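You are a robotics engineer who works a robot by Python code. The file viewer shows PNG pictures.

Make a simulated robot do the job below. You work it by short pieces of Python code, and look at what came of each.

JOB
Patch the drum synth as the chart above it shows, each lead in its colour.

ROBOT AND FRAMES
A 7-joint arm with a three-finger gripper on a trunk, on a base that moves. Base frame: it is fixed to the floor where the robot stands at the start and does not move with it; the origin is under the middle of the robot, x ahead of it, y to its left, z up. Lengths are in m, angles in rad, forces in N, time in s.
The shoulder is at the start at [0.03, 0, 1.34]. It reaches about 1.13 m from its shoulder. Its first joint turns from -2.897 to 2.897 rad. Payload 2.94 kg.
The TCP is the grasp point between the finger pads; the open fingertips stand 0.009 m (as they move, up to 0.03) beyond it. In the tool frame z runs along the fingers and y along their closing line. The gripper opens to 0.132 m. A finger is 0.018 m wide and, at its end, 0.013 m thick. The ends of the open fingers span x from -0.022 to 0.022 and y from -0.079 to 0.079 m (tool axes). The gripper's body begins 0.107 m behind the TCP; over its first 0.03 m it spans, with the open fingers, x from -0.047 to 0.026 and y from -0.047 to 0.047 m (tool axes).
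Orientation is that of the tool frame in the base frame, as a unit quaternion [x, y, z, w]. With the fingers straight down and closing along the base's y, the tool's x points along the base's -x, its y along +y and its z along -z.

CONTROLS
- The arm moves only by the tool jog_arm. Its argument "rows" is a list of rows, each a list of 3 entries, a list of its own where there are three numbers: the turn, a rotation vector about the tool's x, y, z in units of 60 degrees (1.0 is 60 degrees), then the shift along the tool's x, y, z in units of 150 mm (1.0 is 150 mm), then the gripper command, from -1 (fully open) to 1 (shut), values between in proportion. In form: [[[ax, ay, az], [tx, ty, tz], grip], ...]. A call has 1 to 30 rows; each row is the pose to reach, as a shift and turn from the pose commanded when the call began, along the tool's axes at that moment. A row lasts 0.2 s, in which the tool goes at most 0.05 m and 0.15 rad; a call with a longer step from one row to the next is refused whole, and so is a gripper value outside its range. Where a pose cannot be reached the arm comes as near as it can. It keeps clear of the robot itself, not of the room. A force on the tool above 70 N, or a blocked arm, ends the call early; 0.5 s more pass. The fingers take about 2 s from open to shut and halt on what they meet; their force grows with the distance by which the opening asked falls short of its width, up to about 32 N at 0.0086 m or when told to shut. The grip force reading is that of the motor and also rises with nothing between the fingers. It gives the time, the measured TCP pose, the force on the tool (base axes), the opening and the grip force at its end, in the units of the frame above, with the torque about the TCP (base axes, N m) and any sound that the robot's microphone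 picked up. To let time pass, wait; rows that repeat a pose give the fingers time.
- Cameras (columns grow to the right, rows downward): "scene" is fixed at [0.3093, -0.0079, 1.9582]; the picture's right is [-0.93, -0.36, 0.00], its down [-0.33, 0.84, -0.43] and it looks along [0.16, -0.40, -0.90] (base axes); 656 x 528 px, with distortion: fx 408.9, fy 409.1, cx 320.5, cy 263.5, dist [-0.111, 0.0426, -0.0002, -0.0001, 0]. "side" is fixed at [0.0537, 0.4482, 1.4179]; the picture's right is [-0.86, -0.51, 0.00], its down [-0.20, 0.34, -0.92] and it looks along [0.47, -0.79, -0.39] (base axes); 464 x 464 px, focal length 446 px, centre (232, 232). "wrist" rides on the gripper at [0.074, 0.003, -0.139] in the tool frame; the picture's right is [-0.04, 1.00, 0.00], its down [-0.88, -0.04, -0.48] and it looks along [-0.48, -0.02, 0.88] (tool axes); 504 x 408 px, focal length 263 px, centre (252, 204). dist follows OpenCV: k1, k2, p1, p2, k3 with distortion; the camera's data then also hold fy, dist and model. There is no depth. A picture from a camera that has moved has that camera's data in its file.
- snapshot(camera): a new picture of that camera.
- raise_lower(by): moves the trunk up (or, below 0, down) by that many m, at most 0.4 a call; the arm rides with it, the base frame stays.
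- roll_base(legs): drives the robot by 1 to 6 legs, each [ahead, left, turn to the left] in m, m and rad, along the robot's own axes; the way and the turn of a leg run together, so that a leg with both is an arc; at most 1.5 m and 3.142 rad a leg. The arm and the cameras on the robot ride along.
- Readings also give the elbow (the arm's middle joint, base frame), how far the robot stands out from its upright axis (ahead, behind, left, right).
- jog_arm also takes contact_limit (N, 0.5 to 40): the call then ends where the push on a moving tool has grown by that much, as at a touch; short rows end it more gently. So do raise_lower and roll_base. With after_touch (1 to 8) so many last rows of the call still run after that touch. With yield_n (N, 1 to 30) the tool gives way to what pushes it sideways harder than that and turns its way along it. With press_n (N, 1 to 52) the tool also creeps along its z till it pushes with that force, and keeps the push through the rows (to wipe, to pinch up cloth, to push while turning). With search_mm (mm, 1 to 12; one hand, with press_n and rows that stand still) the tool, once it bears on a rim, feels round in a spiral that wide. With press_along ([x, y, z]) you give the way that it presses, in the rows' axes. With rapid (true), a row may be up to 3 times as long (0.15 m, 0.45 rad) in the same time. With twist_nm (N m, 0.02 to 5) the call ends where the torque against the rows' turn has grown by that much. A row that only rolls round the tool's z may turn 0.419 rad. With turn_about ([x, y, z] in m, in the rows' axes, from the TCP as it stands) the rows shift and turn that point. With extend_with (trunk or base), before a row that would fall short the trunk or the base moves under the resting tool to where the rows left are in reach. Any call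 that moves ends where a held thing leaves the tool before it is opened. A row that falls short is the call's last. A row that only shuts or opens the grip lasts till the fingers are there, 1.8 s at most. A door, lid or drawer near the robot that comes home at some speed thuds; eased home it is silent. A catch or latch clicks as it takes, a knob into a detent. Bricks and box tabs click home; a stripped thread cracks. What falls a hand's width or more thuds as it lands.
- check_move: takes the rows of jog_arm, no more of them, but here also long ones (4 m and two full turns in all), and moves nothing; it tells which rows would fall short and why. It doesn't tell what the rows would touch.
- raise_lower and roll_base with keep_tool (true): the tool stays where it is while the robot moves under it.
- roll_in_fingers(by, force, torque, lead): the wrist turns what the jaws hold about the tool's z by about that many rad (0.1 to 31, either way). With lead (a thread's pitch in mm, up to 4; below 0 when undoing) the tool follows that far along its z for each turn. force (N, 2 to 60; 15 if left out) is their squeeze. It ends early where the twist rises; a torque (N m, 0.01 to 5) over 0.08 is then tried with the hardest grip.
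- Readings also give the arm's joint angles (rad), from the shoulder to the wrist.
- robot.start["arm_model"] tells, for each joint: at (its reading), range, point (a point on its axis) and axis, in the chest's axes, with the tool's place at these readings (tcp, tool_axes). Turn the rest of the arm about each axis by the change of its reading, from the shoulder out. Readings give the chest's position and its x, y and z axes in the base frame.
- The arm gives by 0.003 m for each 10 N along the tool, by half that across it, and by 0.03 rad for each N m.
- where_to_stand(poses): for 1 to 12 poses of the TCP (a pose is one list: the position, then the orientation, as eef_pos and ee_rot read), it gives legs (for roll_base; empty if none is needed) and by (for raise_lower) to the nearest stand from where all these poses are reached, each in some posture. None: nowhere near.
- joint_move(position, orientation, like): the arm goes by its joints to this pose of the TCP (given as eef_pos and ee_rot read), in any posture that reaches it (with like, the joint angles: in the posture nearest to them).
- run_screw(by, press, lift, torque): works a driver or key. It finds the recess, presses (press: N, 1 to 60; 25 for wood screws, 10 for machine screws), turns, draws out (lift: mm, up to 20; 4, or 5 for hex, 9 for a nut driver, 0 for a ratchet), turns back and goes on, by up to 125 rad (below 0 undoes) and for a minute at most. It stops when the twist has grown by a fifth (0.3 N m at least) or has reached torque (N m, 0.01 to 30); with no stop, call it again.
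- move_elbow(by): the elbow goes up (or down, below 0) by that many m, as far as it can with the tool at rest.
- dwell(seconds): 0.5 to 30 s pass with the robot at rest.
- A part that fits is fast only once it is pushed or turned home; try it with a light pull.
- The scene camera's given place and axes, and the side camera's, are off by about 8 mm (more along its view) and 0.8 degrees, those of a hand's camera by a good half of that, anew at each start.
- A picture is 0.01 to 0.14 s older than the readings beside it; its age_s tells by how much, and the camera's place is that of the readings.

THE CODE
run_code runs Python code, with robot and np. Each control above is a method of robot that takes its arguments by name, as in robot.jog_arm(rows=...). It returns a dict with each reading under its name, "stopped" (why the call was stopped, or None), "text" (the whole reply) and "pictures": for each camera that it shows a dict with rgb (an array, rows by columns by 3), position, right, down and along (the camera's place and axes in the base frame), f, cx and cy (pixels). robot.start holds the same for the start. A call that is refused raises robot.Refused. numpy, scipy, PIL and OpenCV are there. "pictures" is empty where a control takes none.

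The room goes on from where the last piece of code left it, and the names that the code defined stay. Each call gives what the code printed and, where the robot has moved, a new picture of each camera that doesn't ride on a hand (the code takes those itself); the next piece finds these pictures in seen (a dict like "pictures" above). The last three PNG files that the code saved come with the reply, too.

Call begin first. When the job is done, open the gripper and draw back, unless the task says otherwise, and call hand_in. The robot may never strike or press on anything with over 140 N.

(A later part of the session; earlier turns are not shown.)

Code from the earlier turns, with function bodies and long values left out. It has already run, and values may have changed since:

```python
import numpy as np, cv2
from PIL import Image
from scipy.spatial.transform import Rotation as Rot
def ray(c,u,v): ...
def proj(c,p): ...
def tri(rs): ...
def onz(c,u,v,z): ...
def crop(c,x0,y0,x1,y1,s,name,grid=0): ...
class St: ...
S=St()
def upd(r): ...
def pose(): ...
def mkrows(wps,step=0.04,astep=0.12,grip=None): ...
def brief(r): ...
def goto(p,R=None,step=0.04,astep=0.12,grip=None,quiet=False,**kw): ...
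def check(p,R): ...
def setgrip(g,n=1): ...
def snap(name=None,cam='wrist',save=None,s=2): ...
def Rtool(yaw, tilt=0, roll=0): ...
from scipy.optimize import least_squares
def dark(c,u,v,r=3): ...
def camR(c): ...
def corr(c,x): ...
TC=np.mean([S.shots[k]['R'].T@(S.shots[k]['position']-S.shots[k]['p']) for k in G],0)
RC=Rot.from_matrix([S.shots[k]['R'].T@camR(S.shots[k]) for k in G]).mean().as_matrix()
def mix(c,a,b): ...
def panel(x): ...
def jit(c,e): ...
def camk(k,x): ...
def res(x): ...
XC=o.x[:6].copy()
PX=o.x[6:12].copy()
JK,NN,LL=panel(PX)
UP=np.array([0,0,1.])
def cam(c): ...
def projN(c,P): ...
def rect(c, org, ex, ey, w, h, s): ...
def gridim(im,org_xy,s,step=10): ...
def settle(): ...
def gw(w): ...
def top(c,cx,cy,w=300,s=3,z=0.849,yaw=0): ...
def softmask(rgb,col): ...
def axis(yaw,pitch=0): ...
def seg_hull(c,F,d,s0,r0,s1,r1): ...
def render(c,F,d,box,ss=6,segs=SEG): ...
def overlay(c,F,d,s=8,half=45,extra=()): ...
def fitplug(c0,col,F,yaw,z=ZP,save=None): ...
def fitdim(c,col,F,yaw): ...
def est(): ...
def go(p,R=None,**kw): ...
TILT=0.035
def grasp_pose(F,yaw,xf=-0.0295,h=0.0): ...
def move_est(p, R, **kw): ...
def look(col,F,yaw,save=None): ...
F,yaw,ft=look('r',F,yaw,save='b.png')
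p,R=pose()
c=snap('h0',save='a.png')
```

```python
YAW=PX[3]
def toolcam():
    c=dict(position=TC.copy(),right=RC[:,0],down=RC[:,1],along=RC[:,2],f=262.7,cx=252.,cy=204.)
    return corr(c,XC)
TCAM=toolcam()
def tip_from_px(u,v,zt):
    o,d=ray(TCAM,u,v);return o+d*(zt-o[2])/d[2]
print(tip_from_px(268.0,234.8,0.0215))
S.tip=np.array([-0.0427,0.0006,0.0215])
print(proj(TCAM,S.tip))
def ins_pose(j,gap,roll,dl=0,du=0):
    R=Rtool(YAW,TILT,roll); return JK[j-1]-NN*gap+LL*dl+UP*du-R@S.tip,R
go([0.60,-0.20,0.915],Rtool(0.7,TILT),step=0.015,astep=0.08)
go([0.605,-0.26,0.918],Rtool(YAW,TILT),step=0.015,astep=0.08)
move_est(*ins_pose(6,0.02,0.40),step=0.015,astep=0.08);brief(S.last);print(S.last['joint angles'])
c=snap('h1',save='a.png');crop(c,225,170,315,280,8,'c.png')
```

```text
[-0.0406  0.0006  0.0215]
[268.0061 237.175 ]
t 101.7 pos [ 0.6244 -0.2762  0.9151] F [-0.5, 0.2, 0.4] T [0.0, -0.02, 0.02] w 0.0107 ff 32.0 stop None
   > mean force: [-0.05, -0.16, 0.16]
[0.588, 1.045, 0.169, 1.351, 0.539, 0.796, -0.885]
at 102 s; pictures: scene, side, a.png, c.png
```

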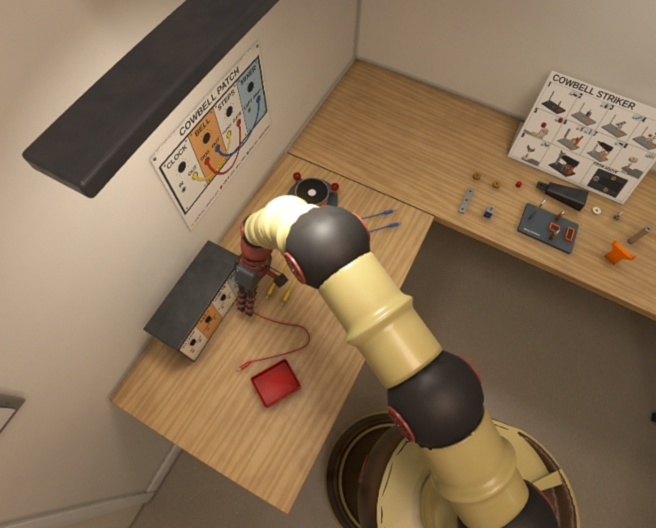

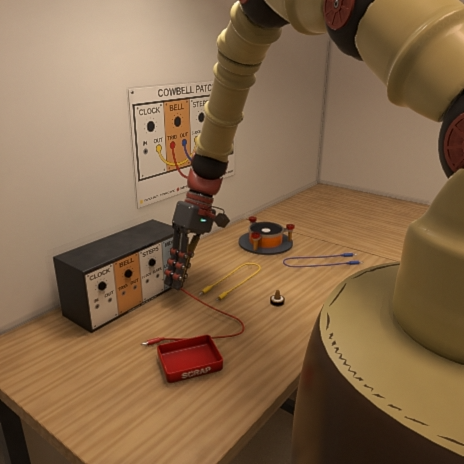

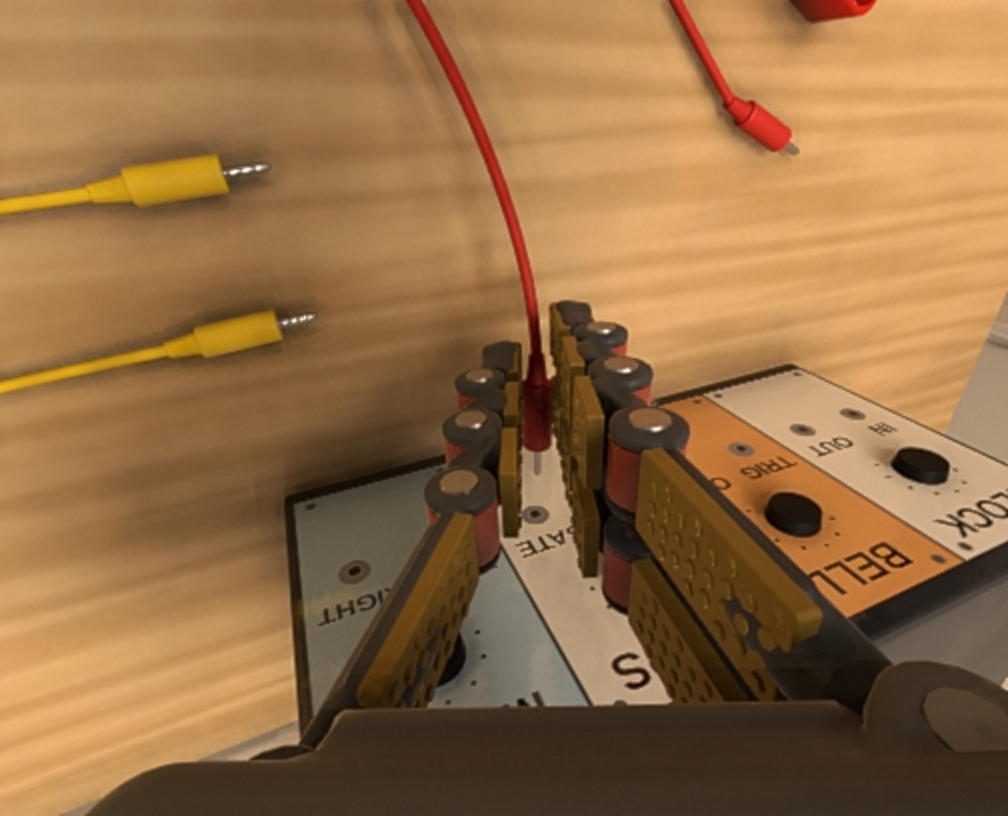

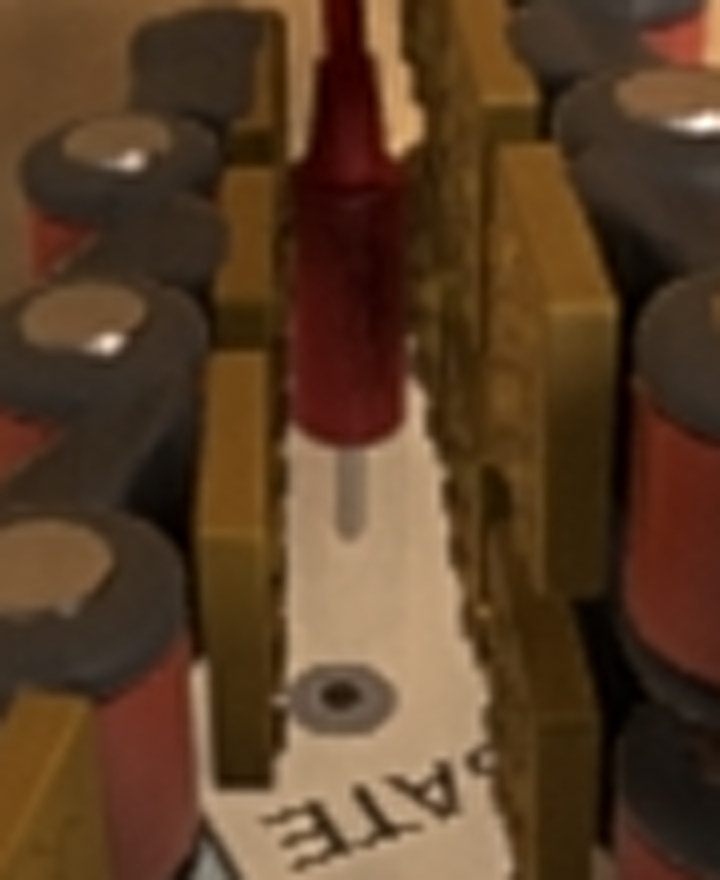

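```python
def jackfit(vis,j,save=None,verbose=True):
    pe,Re,c0=est();c=cam(c0)
    ob={k:dark(c0,*proj(c,JK[k-1])) for k in vis}
    def cj(e):
        d=dict(c);Rj=Rot.from_rotvec(e[3:]).as_matrix()
        d['position']=pe+e[:3]+Rj@(c['position']-pe);d['right'],d['down'],d['along']=(Rj@camR(c)).T;return d
    def rs(e):
        d=cj(e);return np.r_[np.ravel([(proj(d,JK[k-1])-ob[k])/(0.15 if k==j else 0.3) for k in vis]),e[:3]/0.0015,e[3:]/0.004]
    o=least_squares(rs,np.zeros(6),x_scale=0.001);e=o.x
    Rn=Rot.from_rotvec(e[3:]).as_matrix()@Re;pn=pe+e[:3]
    t=pn+Rn@S.tip-JK[j-1];dv=Rn@np.array([-np.cos(TILT),0,np.sin(TILT)])
    out=np.array([-t@NN,t@LL,t@UP])
    if verbose: print('gap,left,up mm',out*1000,'dir l,u',np.array([dv@LL,dv@UP]),'cost',round(o.cost,1),'corr',e[:3]*1000)
    if save:
        d=cj(e);im=cv2.resize(c0['rgb'],None,fx=2,fy=2,interpolation=cv2.INTER_CUBIC)
        for k in range(1,9):
            q=proj(d,JK[k-1])*2+0.5;cv2.circle(im,(int(round(q[0])),int(round(q[1]))),7,(0,255,0) if k in vis else (255,0,255),1)
        z=cv2.resize(c0['rgb'][190:292,240:300],None,fx=8,fy=8,interpolation=cv2.INTER_CUBIC)
        for P,col in ((S.tip+[0.00175,0,0],(0,255,255)),):
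            q=(proj(TCAM,P)-[240,190]+.5)*8-.5;cv2.circle(z,(int(round(q[0])),int(round(q[1]))),18,col,1)
        Image.fromarray(np.hstack([im,z])).save(save)
    S.pn,S.Rn=pn,Rn
    return out
def rel(d,dR=None,**kw):
    p,R=pose();return go(p+np.array(d),R if dR is None else dR@R,**kw)
def servo(vis,j,gap,roll,n=3,tol=0.0004,save=None):
    for i in range(n+1):
        o=jackfit(vis,j,save=save)
        if (abs(o[1])<tol and abs(o[2])<tol and abs(o[0]-gap)<0.0015) or i==n: break
        p,R=ins_pose(j,gap,roll)
        dR=R@S.Rn.T
        if np.linalg.norm(Rot.from_matrix(dR).as_rotvec())<0.008:
            rel(NN*(o[0]-gap)-LL*o[1]-UP*o[2],step=0.004)
        else: rel(p-S.pn,dR,step=0.004)
    return o
S.tip=np.array([-0.0426,0.0006,0.0215])
servo([1,2,3,6,8],6,0.007,0.40,save='a.png')
```

```text
gap,left,up mm [18.6906  0.9522  0.0007] dir l,u [0.0034 0.0061] cost 0.4 corr [-0.3042  0.2309  0.1018]
gap,left,up mm [ 7.8396 -0.0612 -1.3657] dir l,u [0.0038 0.0058] cost 0.7 corr [-0.0849  0.1318 -0.7433]
gap,left,up mm [ 7.0902 -0.0367 -0.472 ] dir l,u [0.0038 0.0057] cost 0.6 corr [-0.2364 -0.8528 -0.2167]
gap,left,up mm [ 7.1823 -0.4596 -0.5064] dir l,u [0.0036 0.0057] cost 0.3 corr [-0.2828 -0.8035 -0.2034]
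at 105 s; pictures: scene, side, a.png
```

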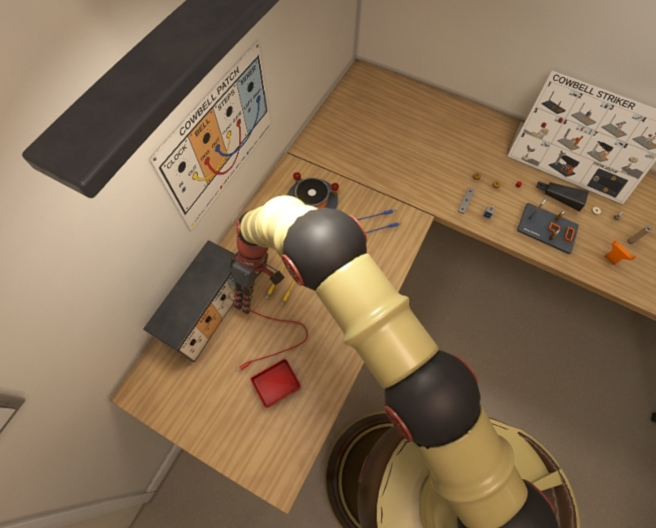

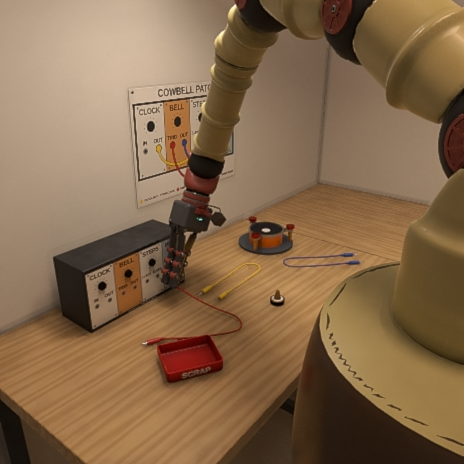

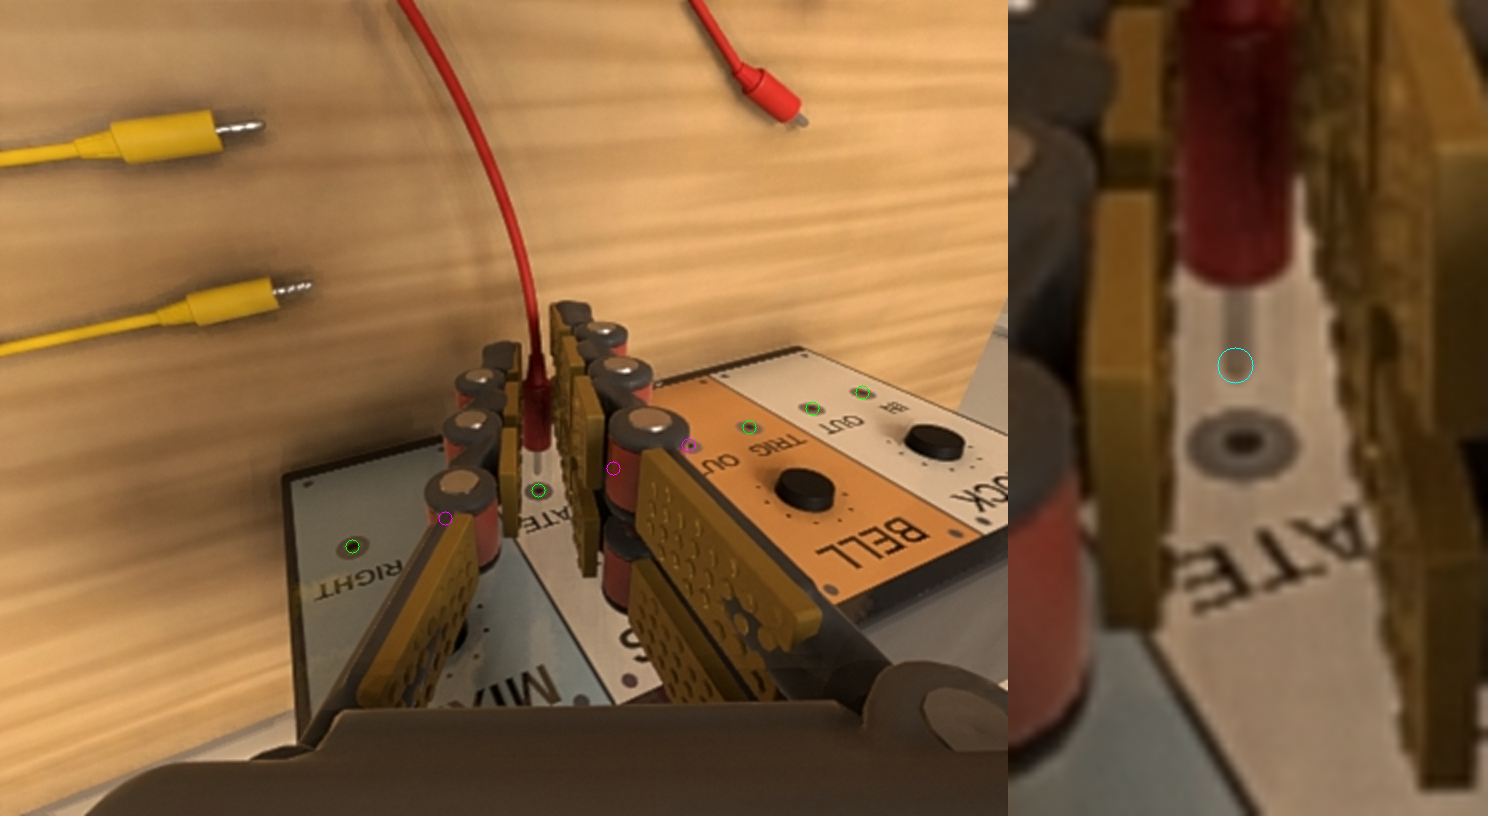

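```python
r=rel(NN*0.012+LL*0.0005+UP*0.0005,step=0.001,contact_limit=3);brief(S.last)
jackfit([1,2,3,8],6,save='a.png')
```

```text
t 107.4 pos [ 0.6405 -0.2781  0.9183] F [-2.2, 1.0, 0.4] T [0.0, 0.01, 0.05] w 0.0107 ff 31.9 stop stopped in row 9: the force on the tool changed by as much as was asked; the commanded pose now lies on the row's line, as far along as the tool got
   > joints allow a turn about the tool's z of: [3.84, -2.094]
   > stopped in row 9: the force on the tool changed by as much as was asked; the commanded pose now lies on the row's line, as far along as the tool got
t 107.9 pos [ 0.6405 -0.2782  0.9183] F [-1.5, 0.8, -0.1] T [0.01, 0.02, 0.02] w 0.0107 ff 31.7 stop None
   > mean force: [-1.52, 0.91, -0.19]
gap,left,up mm [1.9825 0.2722 0.6152] dir l,u [0.0036 0.0052] cost 0.4 corr [-0.6425 -0.6222 -0.8707]
at 108 s; pictures: scene, side, a.png
```

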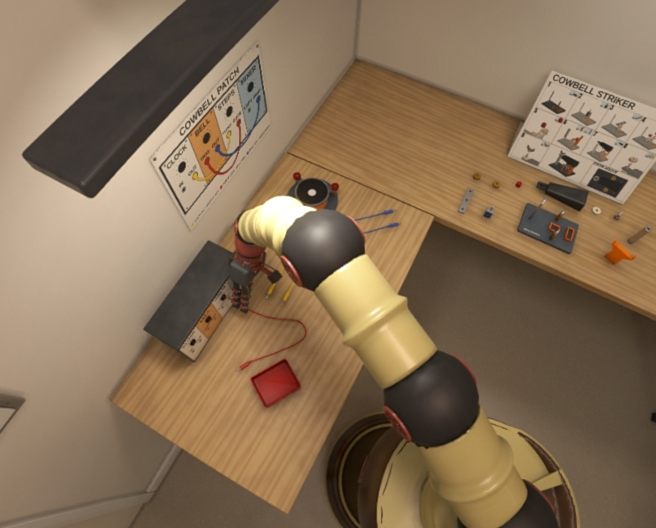

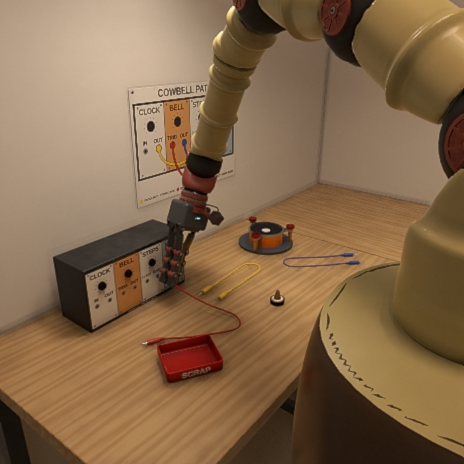

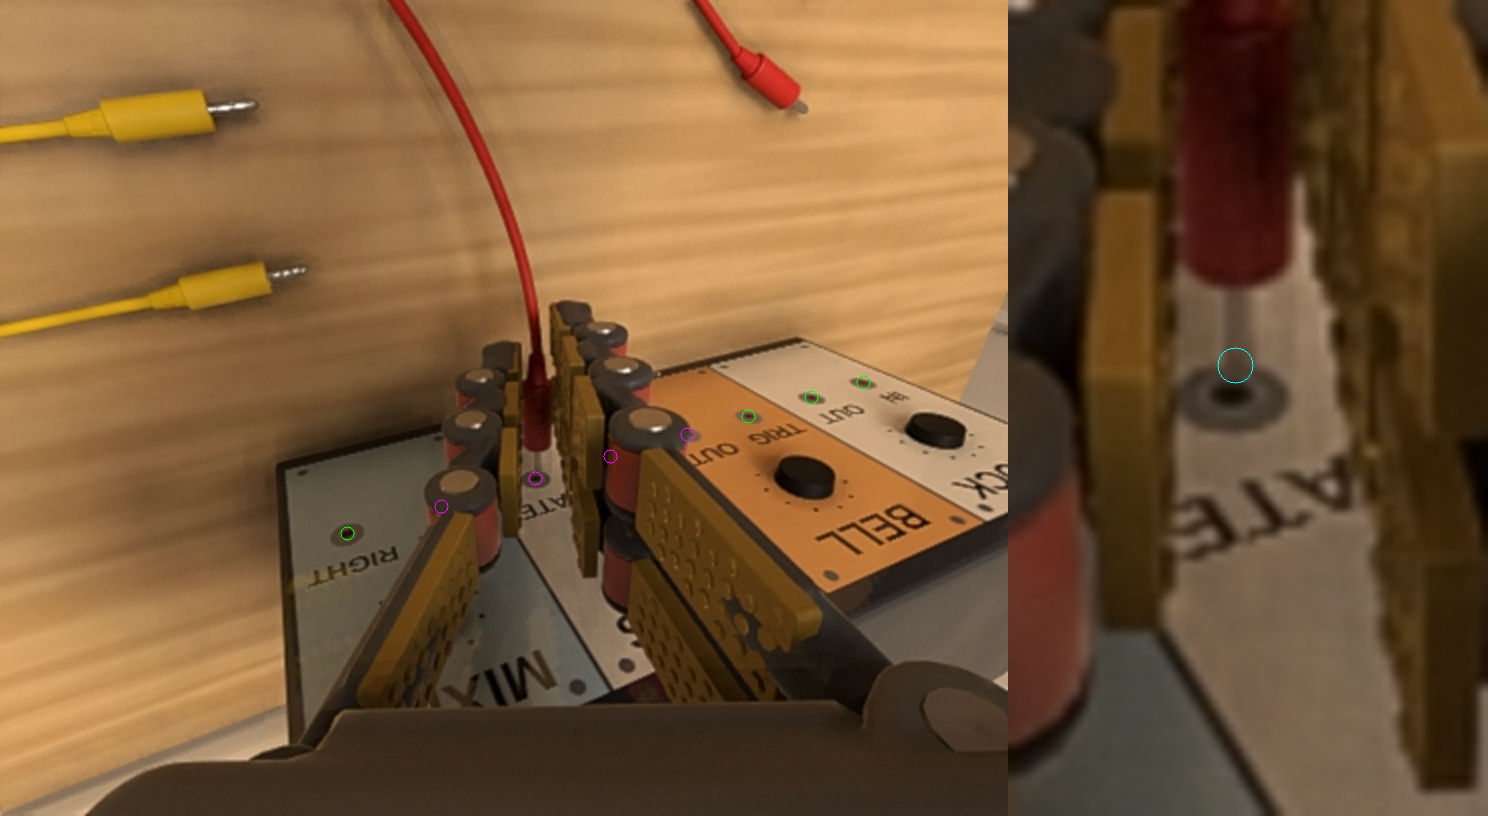

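```python
o,d=ray(TCAM,268.2,235.6); 
S.tip=o+d*(-0.0446+0.0014-o[0])/d[0]+[-0.0014,0,0];print(S.tip)
rel(-NN*0.004,step=0.002)
servo([1,2,3,6,8],6,0.004,0.40,save='b.png')
r=rel(NN*0.008,step=0.001,contact_limit=3);brief(S.last)
jackfit([1,2,3,8],6,save='a.png')
```

```text
[-0.0446  0.0009  0.0242]
gap,left,up mm [ 3.0474  1.4256 -1.8472] dir l,u [0.0035 0.0062] cost 0.6 corr [ 0.1552  0.6288 -0.6644]
gap,left,up mm [3.9925 0.4935 0.1699] dir l,u [0.0038 0.0059] cost 0.9 corr [-0.8562  0.5973 -1.1779]
gap,left,up mm [ 5.0375 -0.4774  1.1865] dir l,u [0.0035 0.0057] cost 0.6 corr [ 0.1415  0.8024 -0.9453]
gap,left,up mm [ 4.2239 -0.468   0.1173] dir l,u [0.0038 0.005 ] cost 0.7 corr [-0.9157  0.484  -1.0517]
t 114.4 pos [ 0.6419 -0.283   0.9196] F [-0.8, 0.2, -0.2] T [0.02, -0.01, 0.02] w 0.0107 ff 31.4 stop stopped in row 8: the force on the tool changed by as much as was asked; the commanded pose now lies on the row's line, as far along as the tool got
   > joints allow a turn about the tool's z of: [3.84, -2.094]
   > stopped in row 8: the force on the tool changed by as much as was asked; the commanded pose now lies on the row's line, as far along as the tool got
t 115.0 pos [ 0.6416 -0.283   0.9191] F [0.3, -0.9, -0.6] T [0.04, 0.02, 0.02] w 0.0107 ff 31.9 stop None
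   > mean force: [-0.82, -0.18, 0.37]
gap,left,up mm [-1.2139 -0.1594 -0.7378] dir l,u [0.0035 0.0051] cost 0.4 corr [-0.5239  0.8284 -0.7431]
at 115 s; pictures: scene, side, b.png, a.png
```

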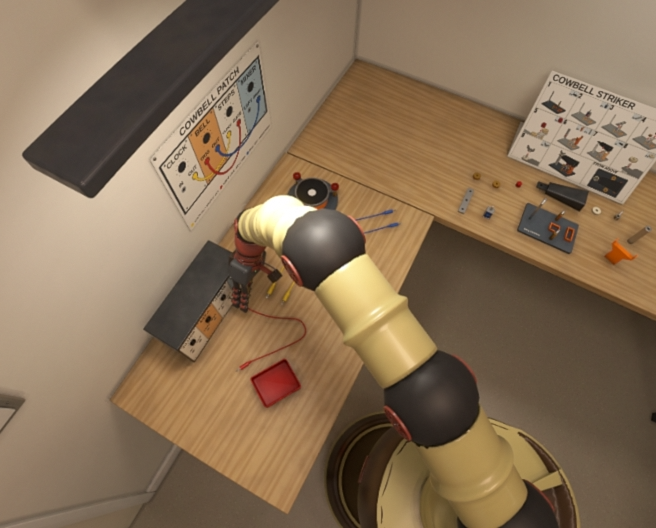

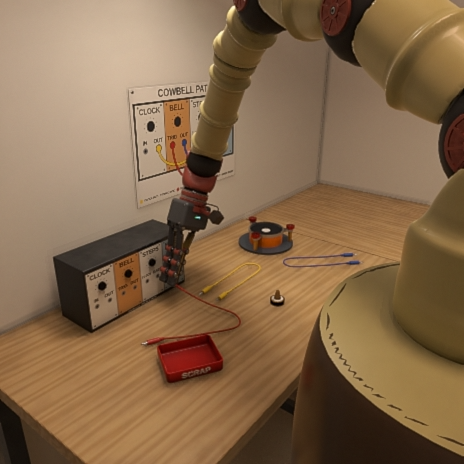

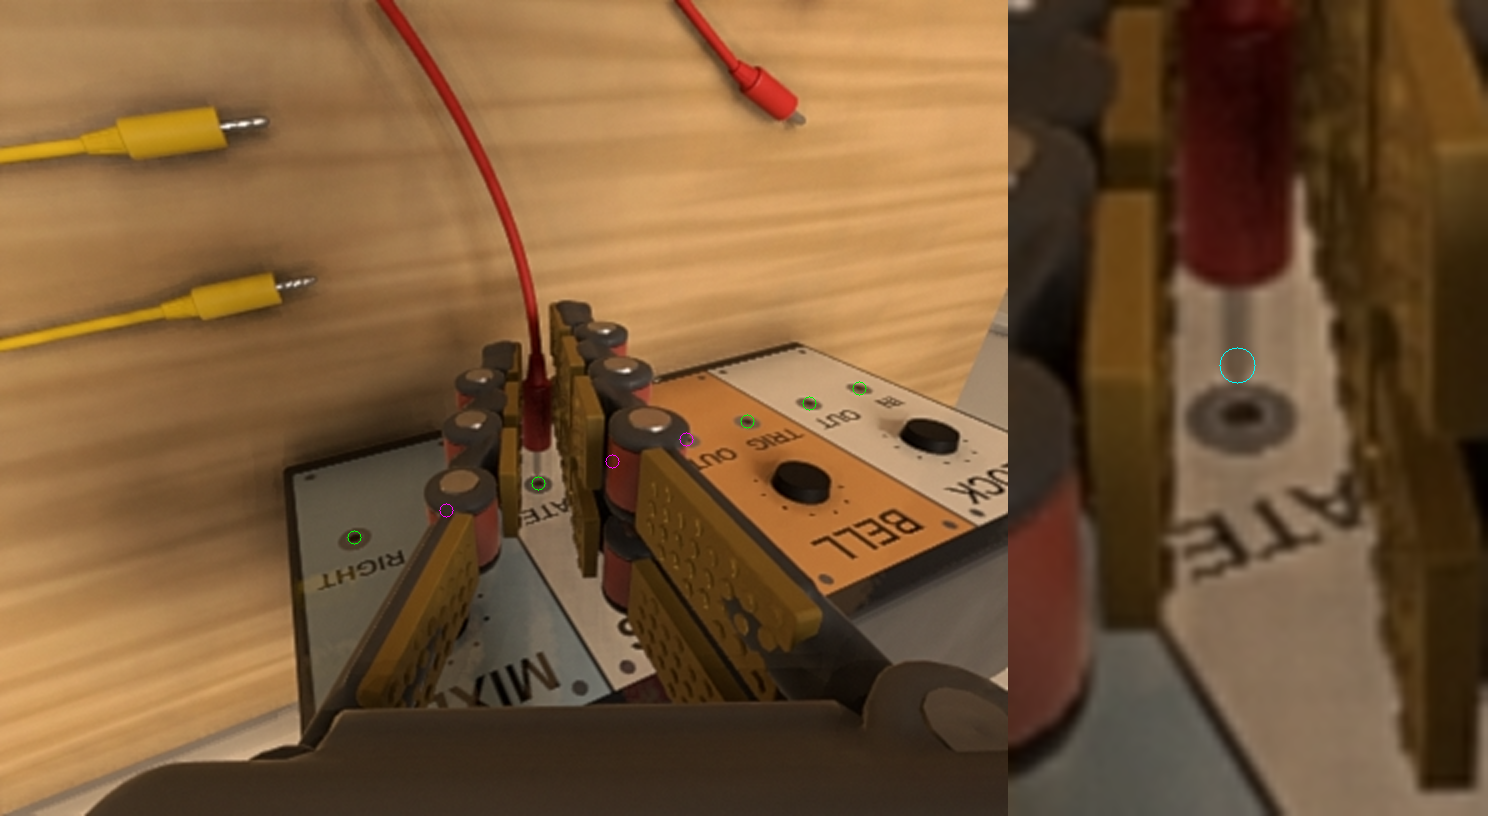

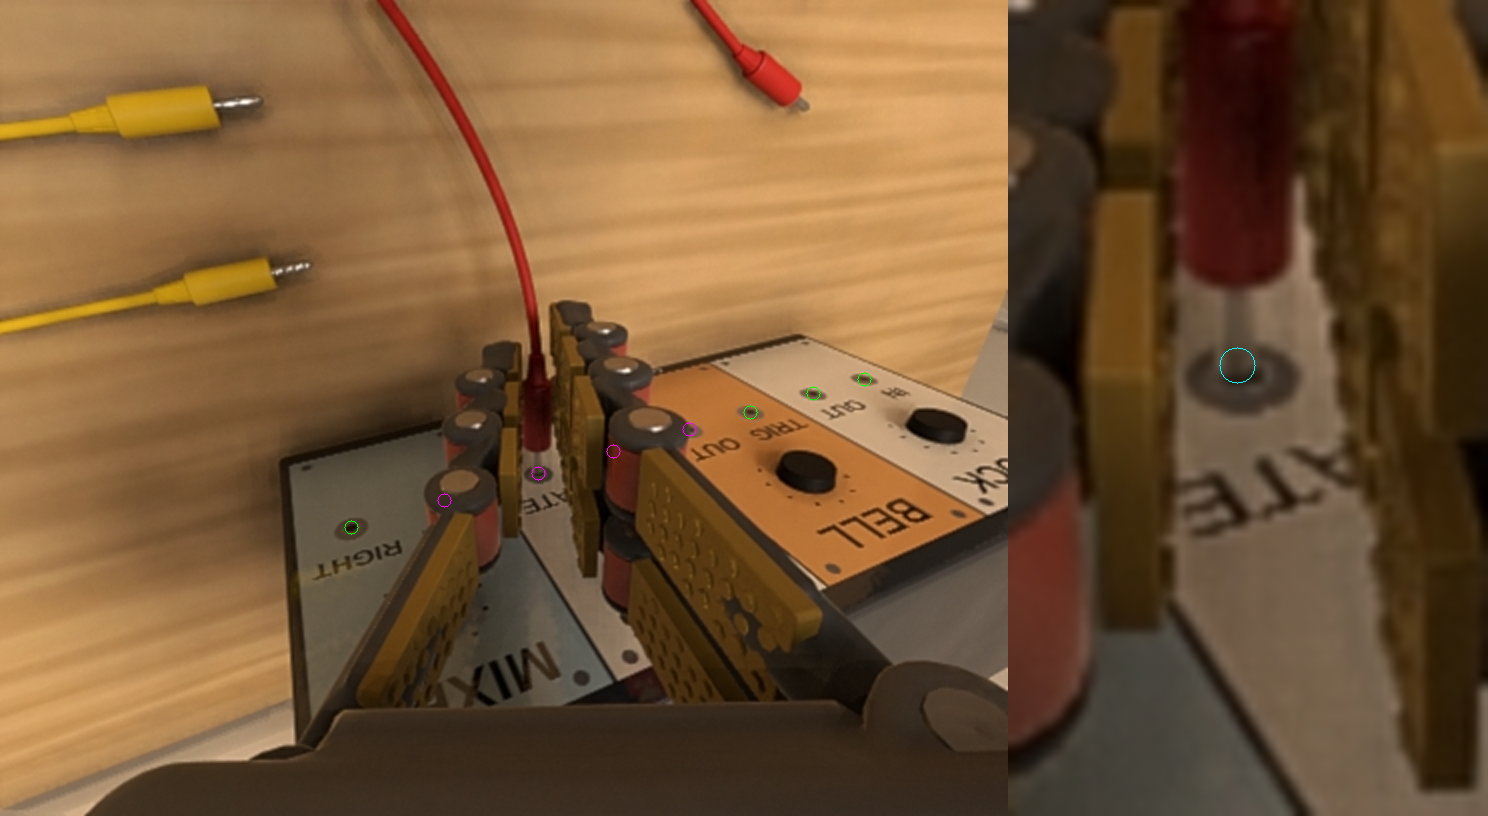

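```python
r=rel(NN*0.001+UP*0.0006,step=0.001,contact_limit=8);brief(S.last)
r=rel(NN*0.008,step=0.001,contact_limit=8);brief(S.last)
jackfit([1,2,3,8],6,save='a.png')
```

```text
t 116.4 pos [ 0.6429 -0.2817  0.92  ] F [-0.7, 1.0, 1.7] T [0.01, -0.05, 0.05] w 0.0107 ff 31.9 stop None
   > mean force: [-0.48, 0.96, 1.14]
t 118.8 pos [ 0.6474 -0.2824  0.918 ] F [-4.2, 3.8, 2.9] T [0.06, -0.04, 0.16] w 0.0107 ff 31.8 stop None
   > mean force: [-4.18, 3.24, 2.53]
gap,left,up mm [-7.564  -0.0028 -0.2208] dir l,u [0.0089 0.0042] cost 0.3 corr [ 0.2303  0.3409 -0.1243]
at 119 s; pictures: scene, side, a.png
```

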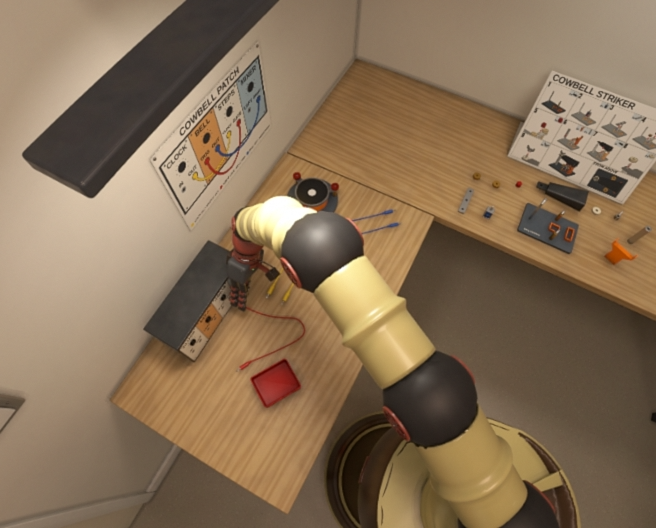

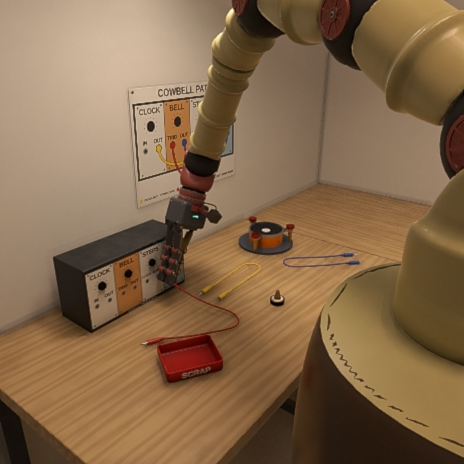

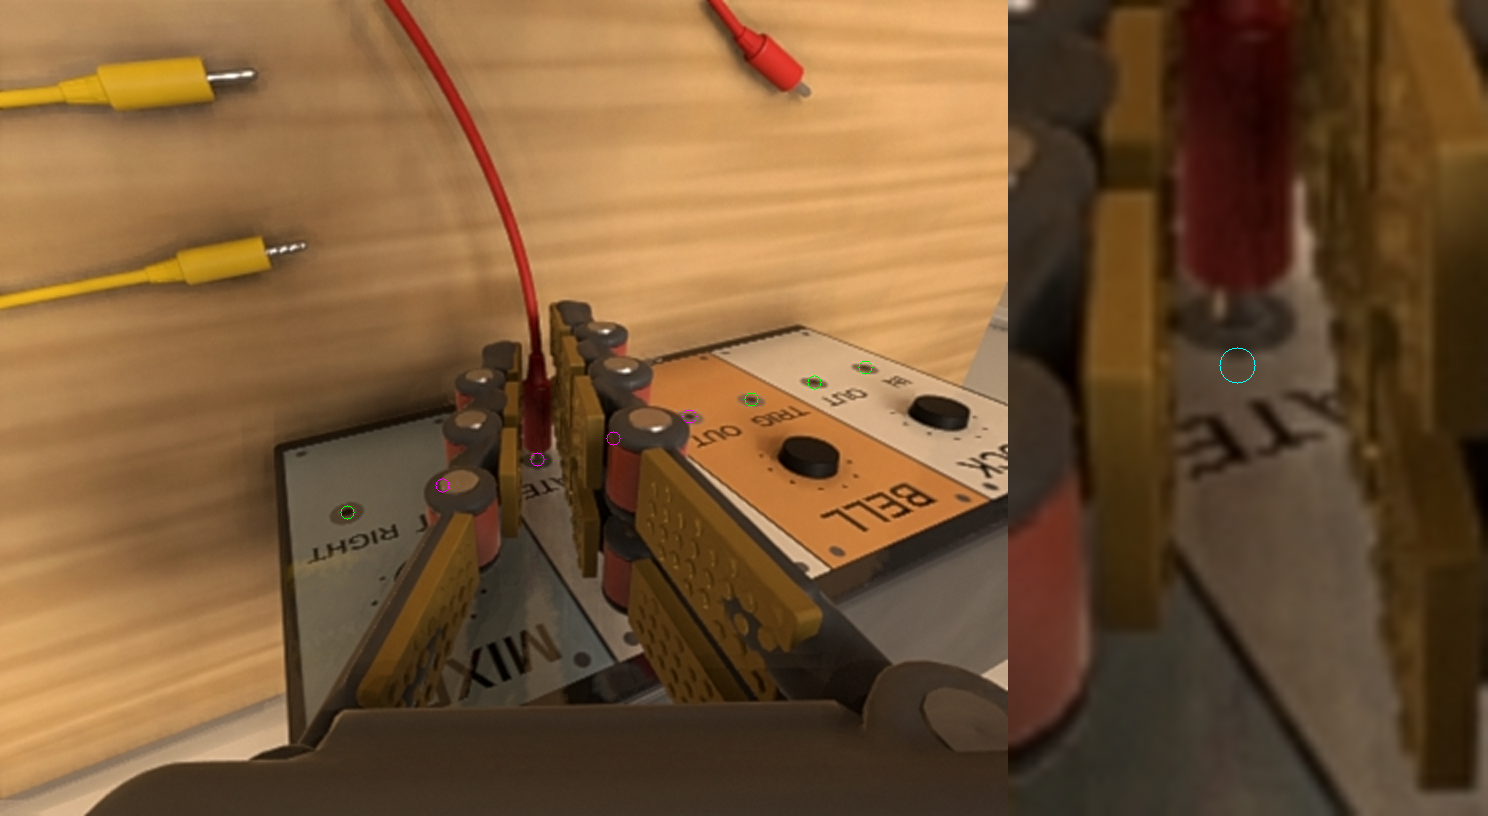

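```python
r=rel(NN*0.004+UP*0.0008+LL*0.0008,step=0.001,contact_limit=12);brief(r);brief(S.last)
jackfit([1,2,3,8],6)
r=rel(NN*0.006,step=0.001,contact_limit=12);brief(r);brief(S.last)
jackfit([1,2,3,8],6,save='a.png')
```

```text
t 120.2 pos [ 0.6502 -0.2821  0.9188] F [-11.6, 1.0, 2.3] T [0.0, 0.2, 0.07] w 0.0107 ff 31.6 stop None
   > joints allow a turn about the tool's z of: [3.665, -2.094]
t 120.8 pos [ 0.6503 -0.282   0.9188] F [-11.0, 0.7, 2.6] T [0.01, 0.16, 0.03] w 0.0107 ff 31.8 stop None
   > mean force: [-10.32, 0.51, 1.69]
gap,left,up mm [-9.4336  0.3767 -0.7019] dir l,u [ 0.0024 -0.0046] cost 0.4 corr [-0.6133  0.6031 -0.3709]
t 122.2 pos [ 0.6543 -0.2818  0.9195] F [-12.1, 0.5, 2.0] T [0.03, 0.23, 0.09] w 0.0107 ff 32.1 stop None
   > joints allow a turn about the tool's z of: [3.665, -2.094]
   > heard: snap
t 122.7 pos [ 0.6543 -0.2818  0.9195] F [-12.7, 1.7, 2.3] T [0.03, 0.2, 0.12] w 0.0107 ff 31.8 stop None
   > mean force: [-12.4, 1.02, 2.65]
gap,left,up mm [-13.7561   0.3609  -0.6928] dir l,u [ 0.0046 -0.0067] cost 0.2 corr [ 0.1312  0.0111 -0.4214]
at 123 s; pictures: scene, side, a.png
```

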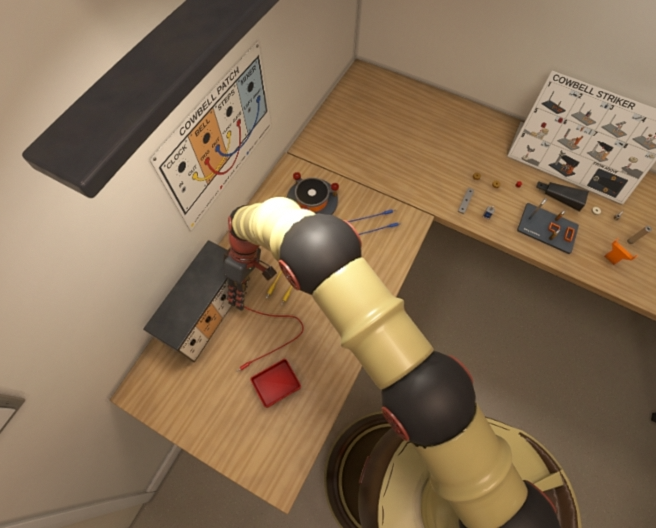

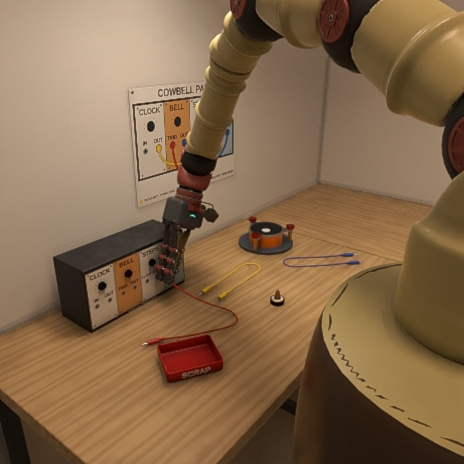

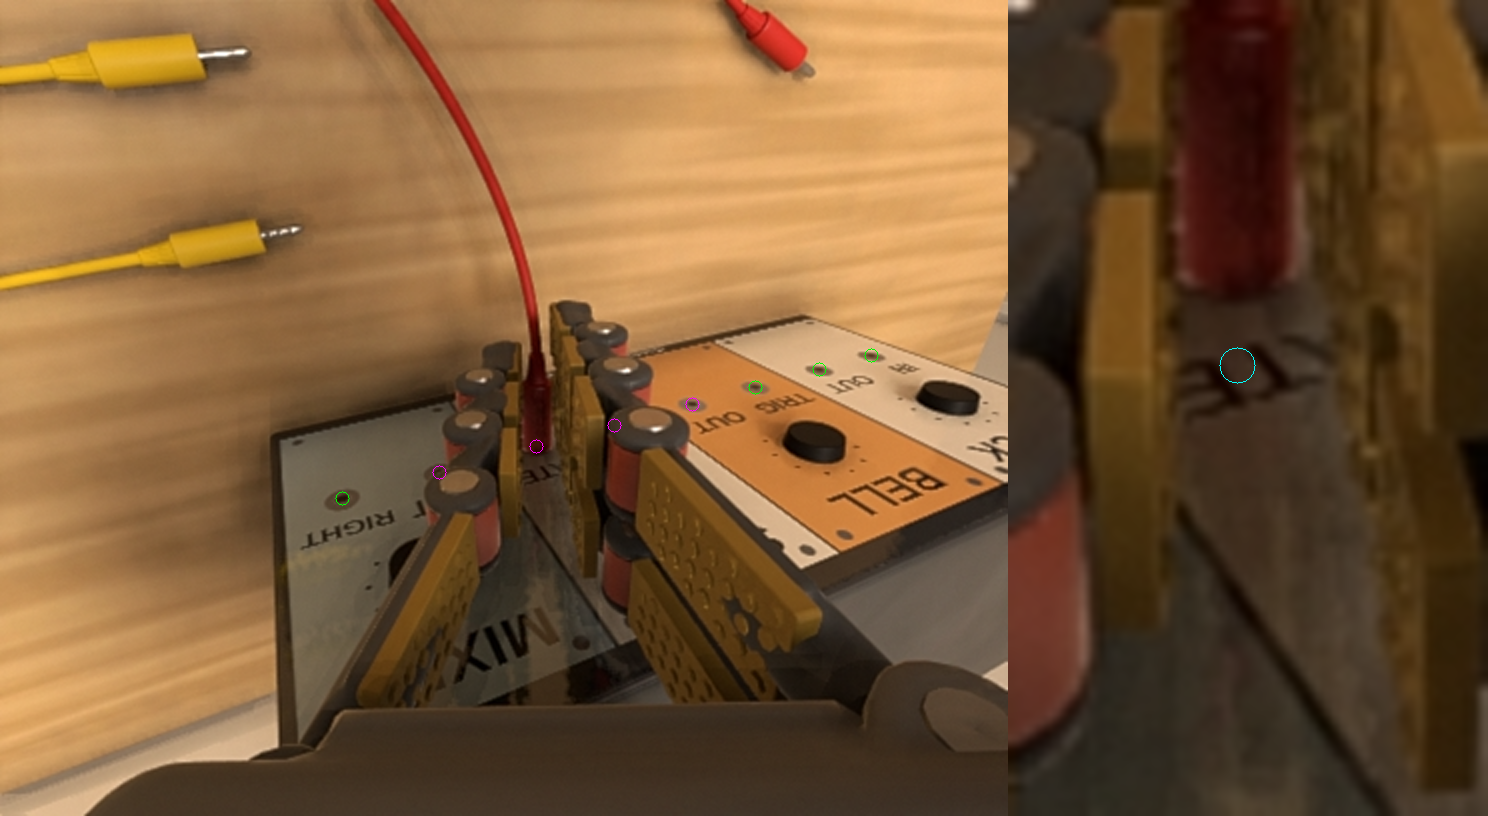

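```python
def meanF():
    r=upd(robot.dwell(seconds=0.8))
    f=np.array(r.get('mean force',r['force']));return np.array([f@NN,f@LL,f@UP])
for i in range(5):
    rel(-NN*0.001,step=0.001);f=meanF();print(f);o=jackfit([1,2,3,8],6)
    if f[0]>1.5: break
```

```text
[-12.2686  -0.8614   1.76  ]
gap,left,up mm [-13.7845   0.3606  -0.7233] dir l,u [ 0.0042 -0.0067] cost 0.1 corr [ 0.108  -0.0166 -0.4332]
[-9.9342  0.209   1.24  ]
gap,left,up mm [-13.7883   0.3573  -0.6997] dir l,u [ 0.0046 -0.0061] cost 0.1 corr [ 0.1366 -0.0303 -0.3945]
[-8.3644 -1.6895  0.65  ]
gap,left,up mm [-13.8169   0.386   -0.7039] dir l,u [ 0.0027 -0.0036] cost 0.5 corr [-0.6538  0.0138 -0.717 ]
[-4.9439 -2.4375 -2.43  ]
gap,left,up mm [-13.8605   0.3876  -0.4772] dir l,u [ 0.0002 -0.0033] cost 0.7 corr [-0.6644 -0.3859 -0.6758]
[-2.4022 -2.6916 -0.8   ]
gap,left,up mm [-13.7901   0.3035  -0.28  ] dir l,u [-0.0018  0.0001] cost 0.3 corr [-0.2045  0.57   -0.6193]
at 131 s; pictures: scene, side
```

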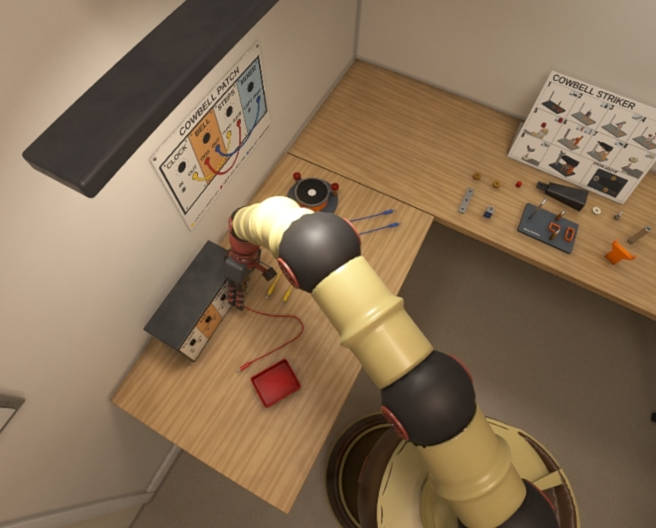

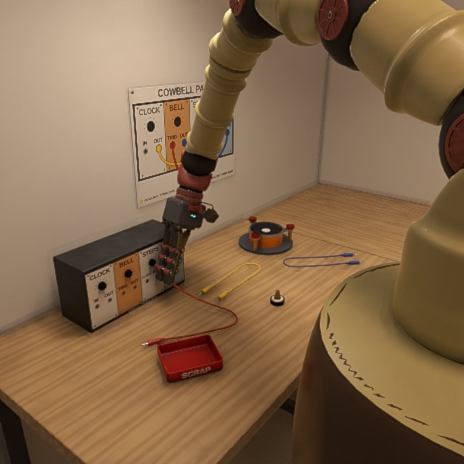

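```python
for i in range(4):
    rel(-NN*0.001-LL*0.0003,step=0.001);f=meanF();print(f);o=jackfit([1,2,3,8],6)
    if f[0]>1.5: break
def release():
    setgrip(gw(0.018));settle()
    p,R=pose()
    rel(-R[:,2]*0.012-NN*0.006,step=0.004,contact_limit=6)
    rel(-R[:,2]*0.03-NN*0.03,step=0.01)
release()
snap(save='a.png')
```

```text
[-2.5076 -1.5357 -2.71  ]
gap,left,up mm [-13.7692   0.2968  -0.1655] dir l,u [0.0002 0.0005] cost 0.2 corr [-0.5109 -0.1056 -0.2933]
[ 0.4679  0.9258 -3.27  ]
gap,left,up mm [-13.8536   0.1466   0.1992] dir l,u [0.0018 0.0036] cost 0.7 corr [-0.758   0.5548 -0.61  ]
[ 2.2612  2.2908 -2.33  ]
gap,left,up mm [-13.7174  -0.1896   0.7328] dir l,u [0.0026 0.0052] cost 0.4 corr [-0.0123  0.941  -0.0017]
t 138.5 pos [ 0.6541 -0.2821  0.9206] F [-0.6, -0.8, 0.2] T [-0.02, -0.04, -0.03] w 0.0187 ff 0.0 stop None
   > mean force: [0.37, 0.28, -0.21]
   > joints allow a turn about the tool's z of: [3.665, -2.094]
at 143 s; pictures: scene, side, a.png
```

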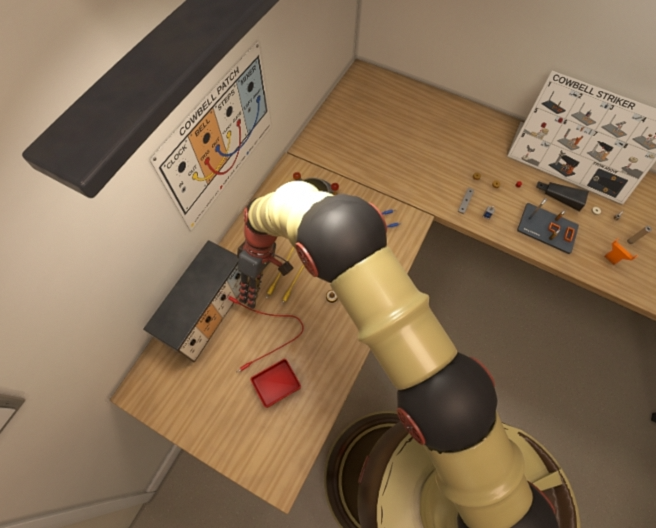

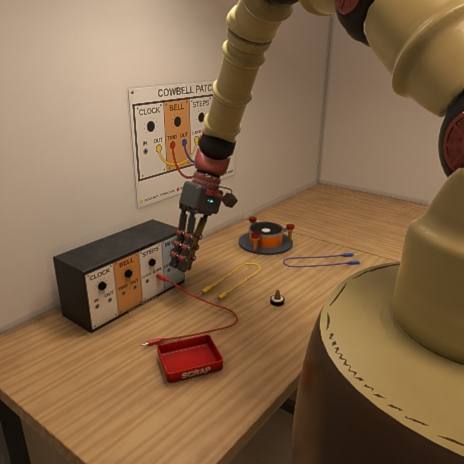

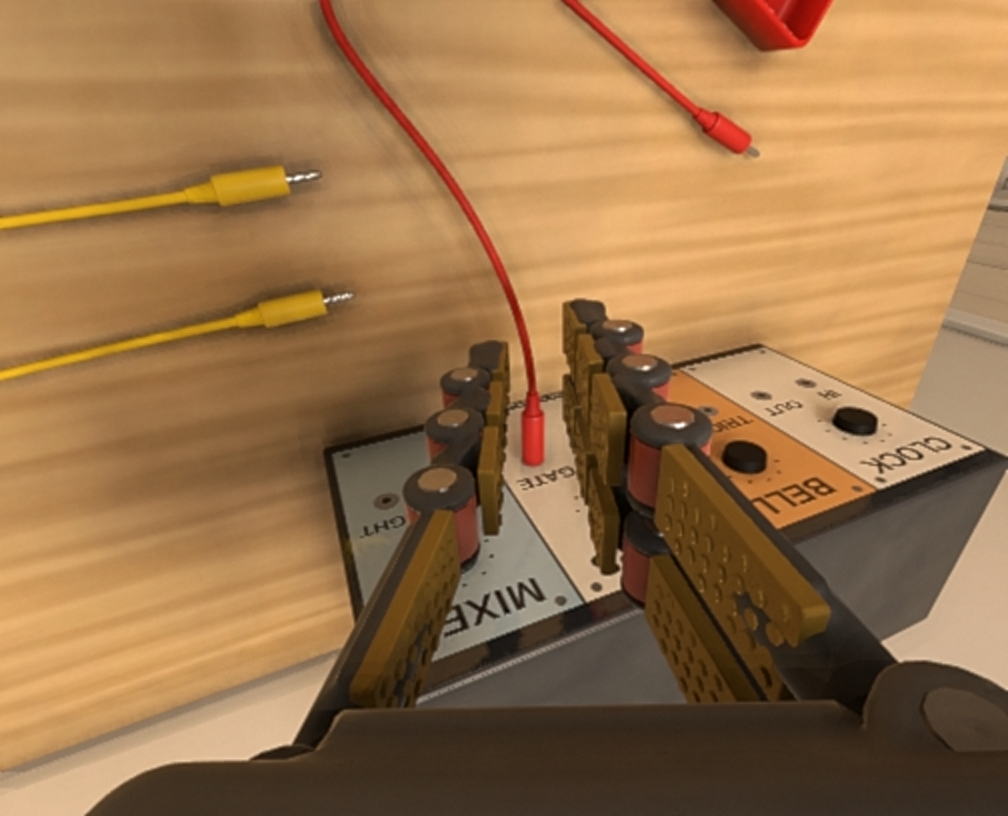

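```python
go([0.585,-0.2,0.96],Rtool(0.4,TILT),grip=gw(0.021))
go([0.575,-0.135,0.93],Rtool(0.95,TILT))
c=snap(save='a.png')
Image.fromarray(top(c,0.58,-0.13,w=200,s=4,z=0.849)).save('b.png')
F,yaw,_=look('r',[0.597,-0.103],0.95,save='c.png')
```

```text
plug [ 0.5823 -0.116   0.849 ] 0.969 in tool [-17.9439   5.58    80.2571] dir [-0.9992  0.0192  0.0341] tcp [ 0.5748 -0.1361  0.9286]
at 148 s; pictures: scene, side, a.png, b.png, c.png
```

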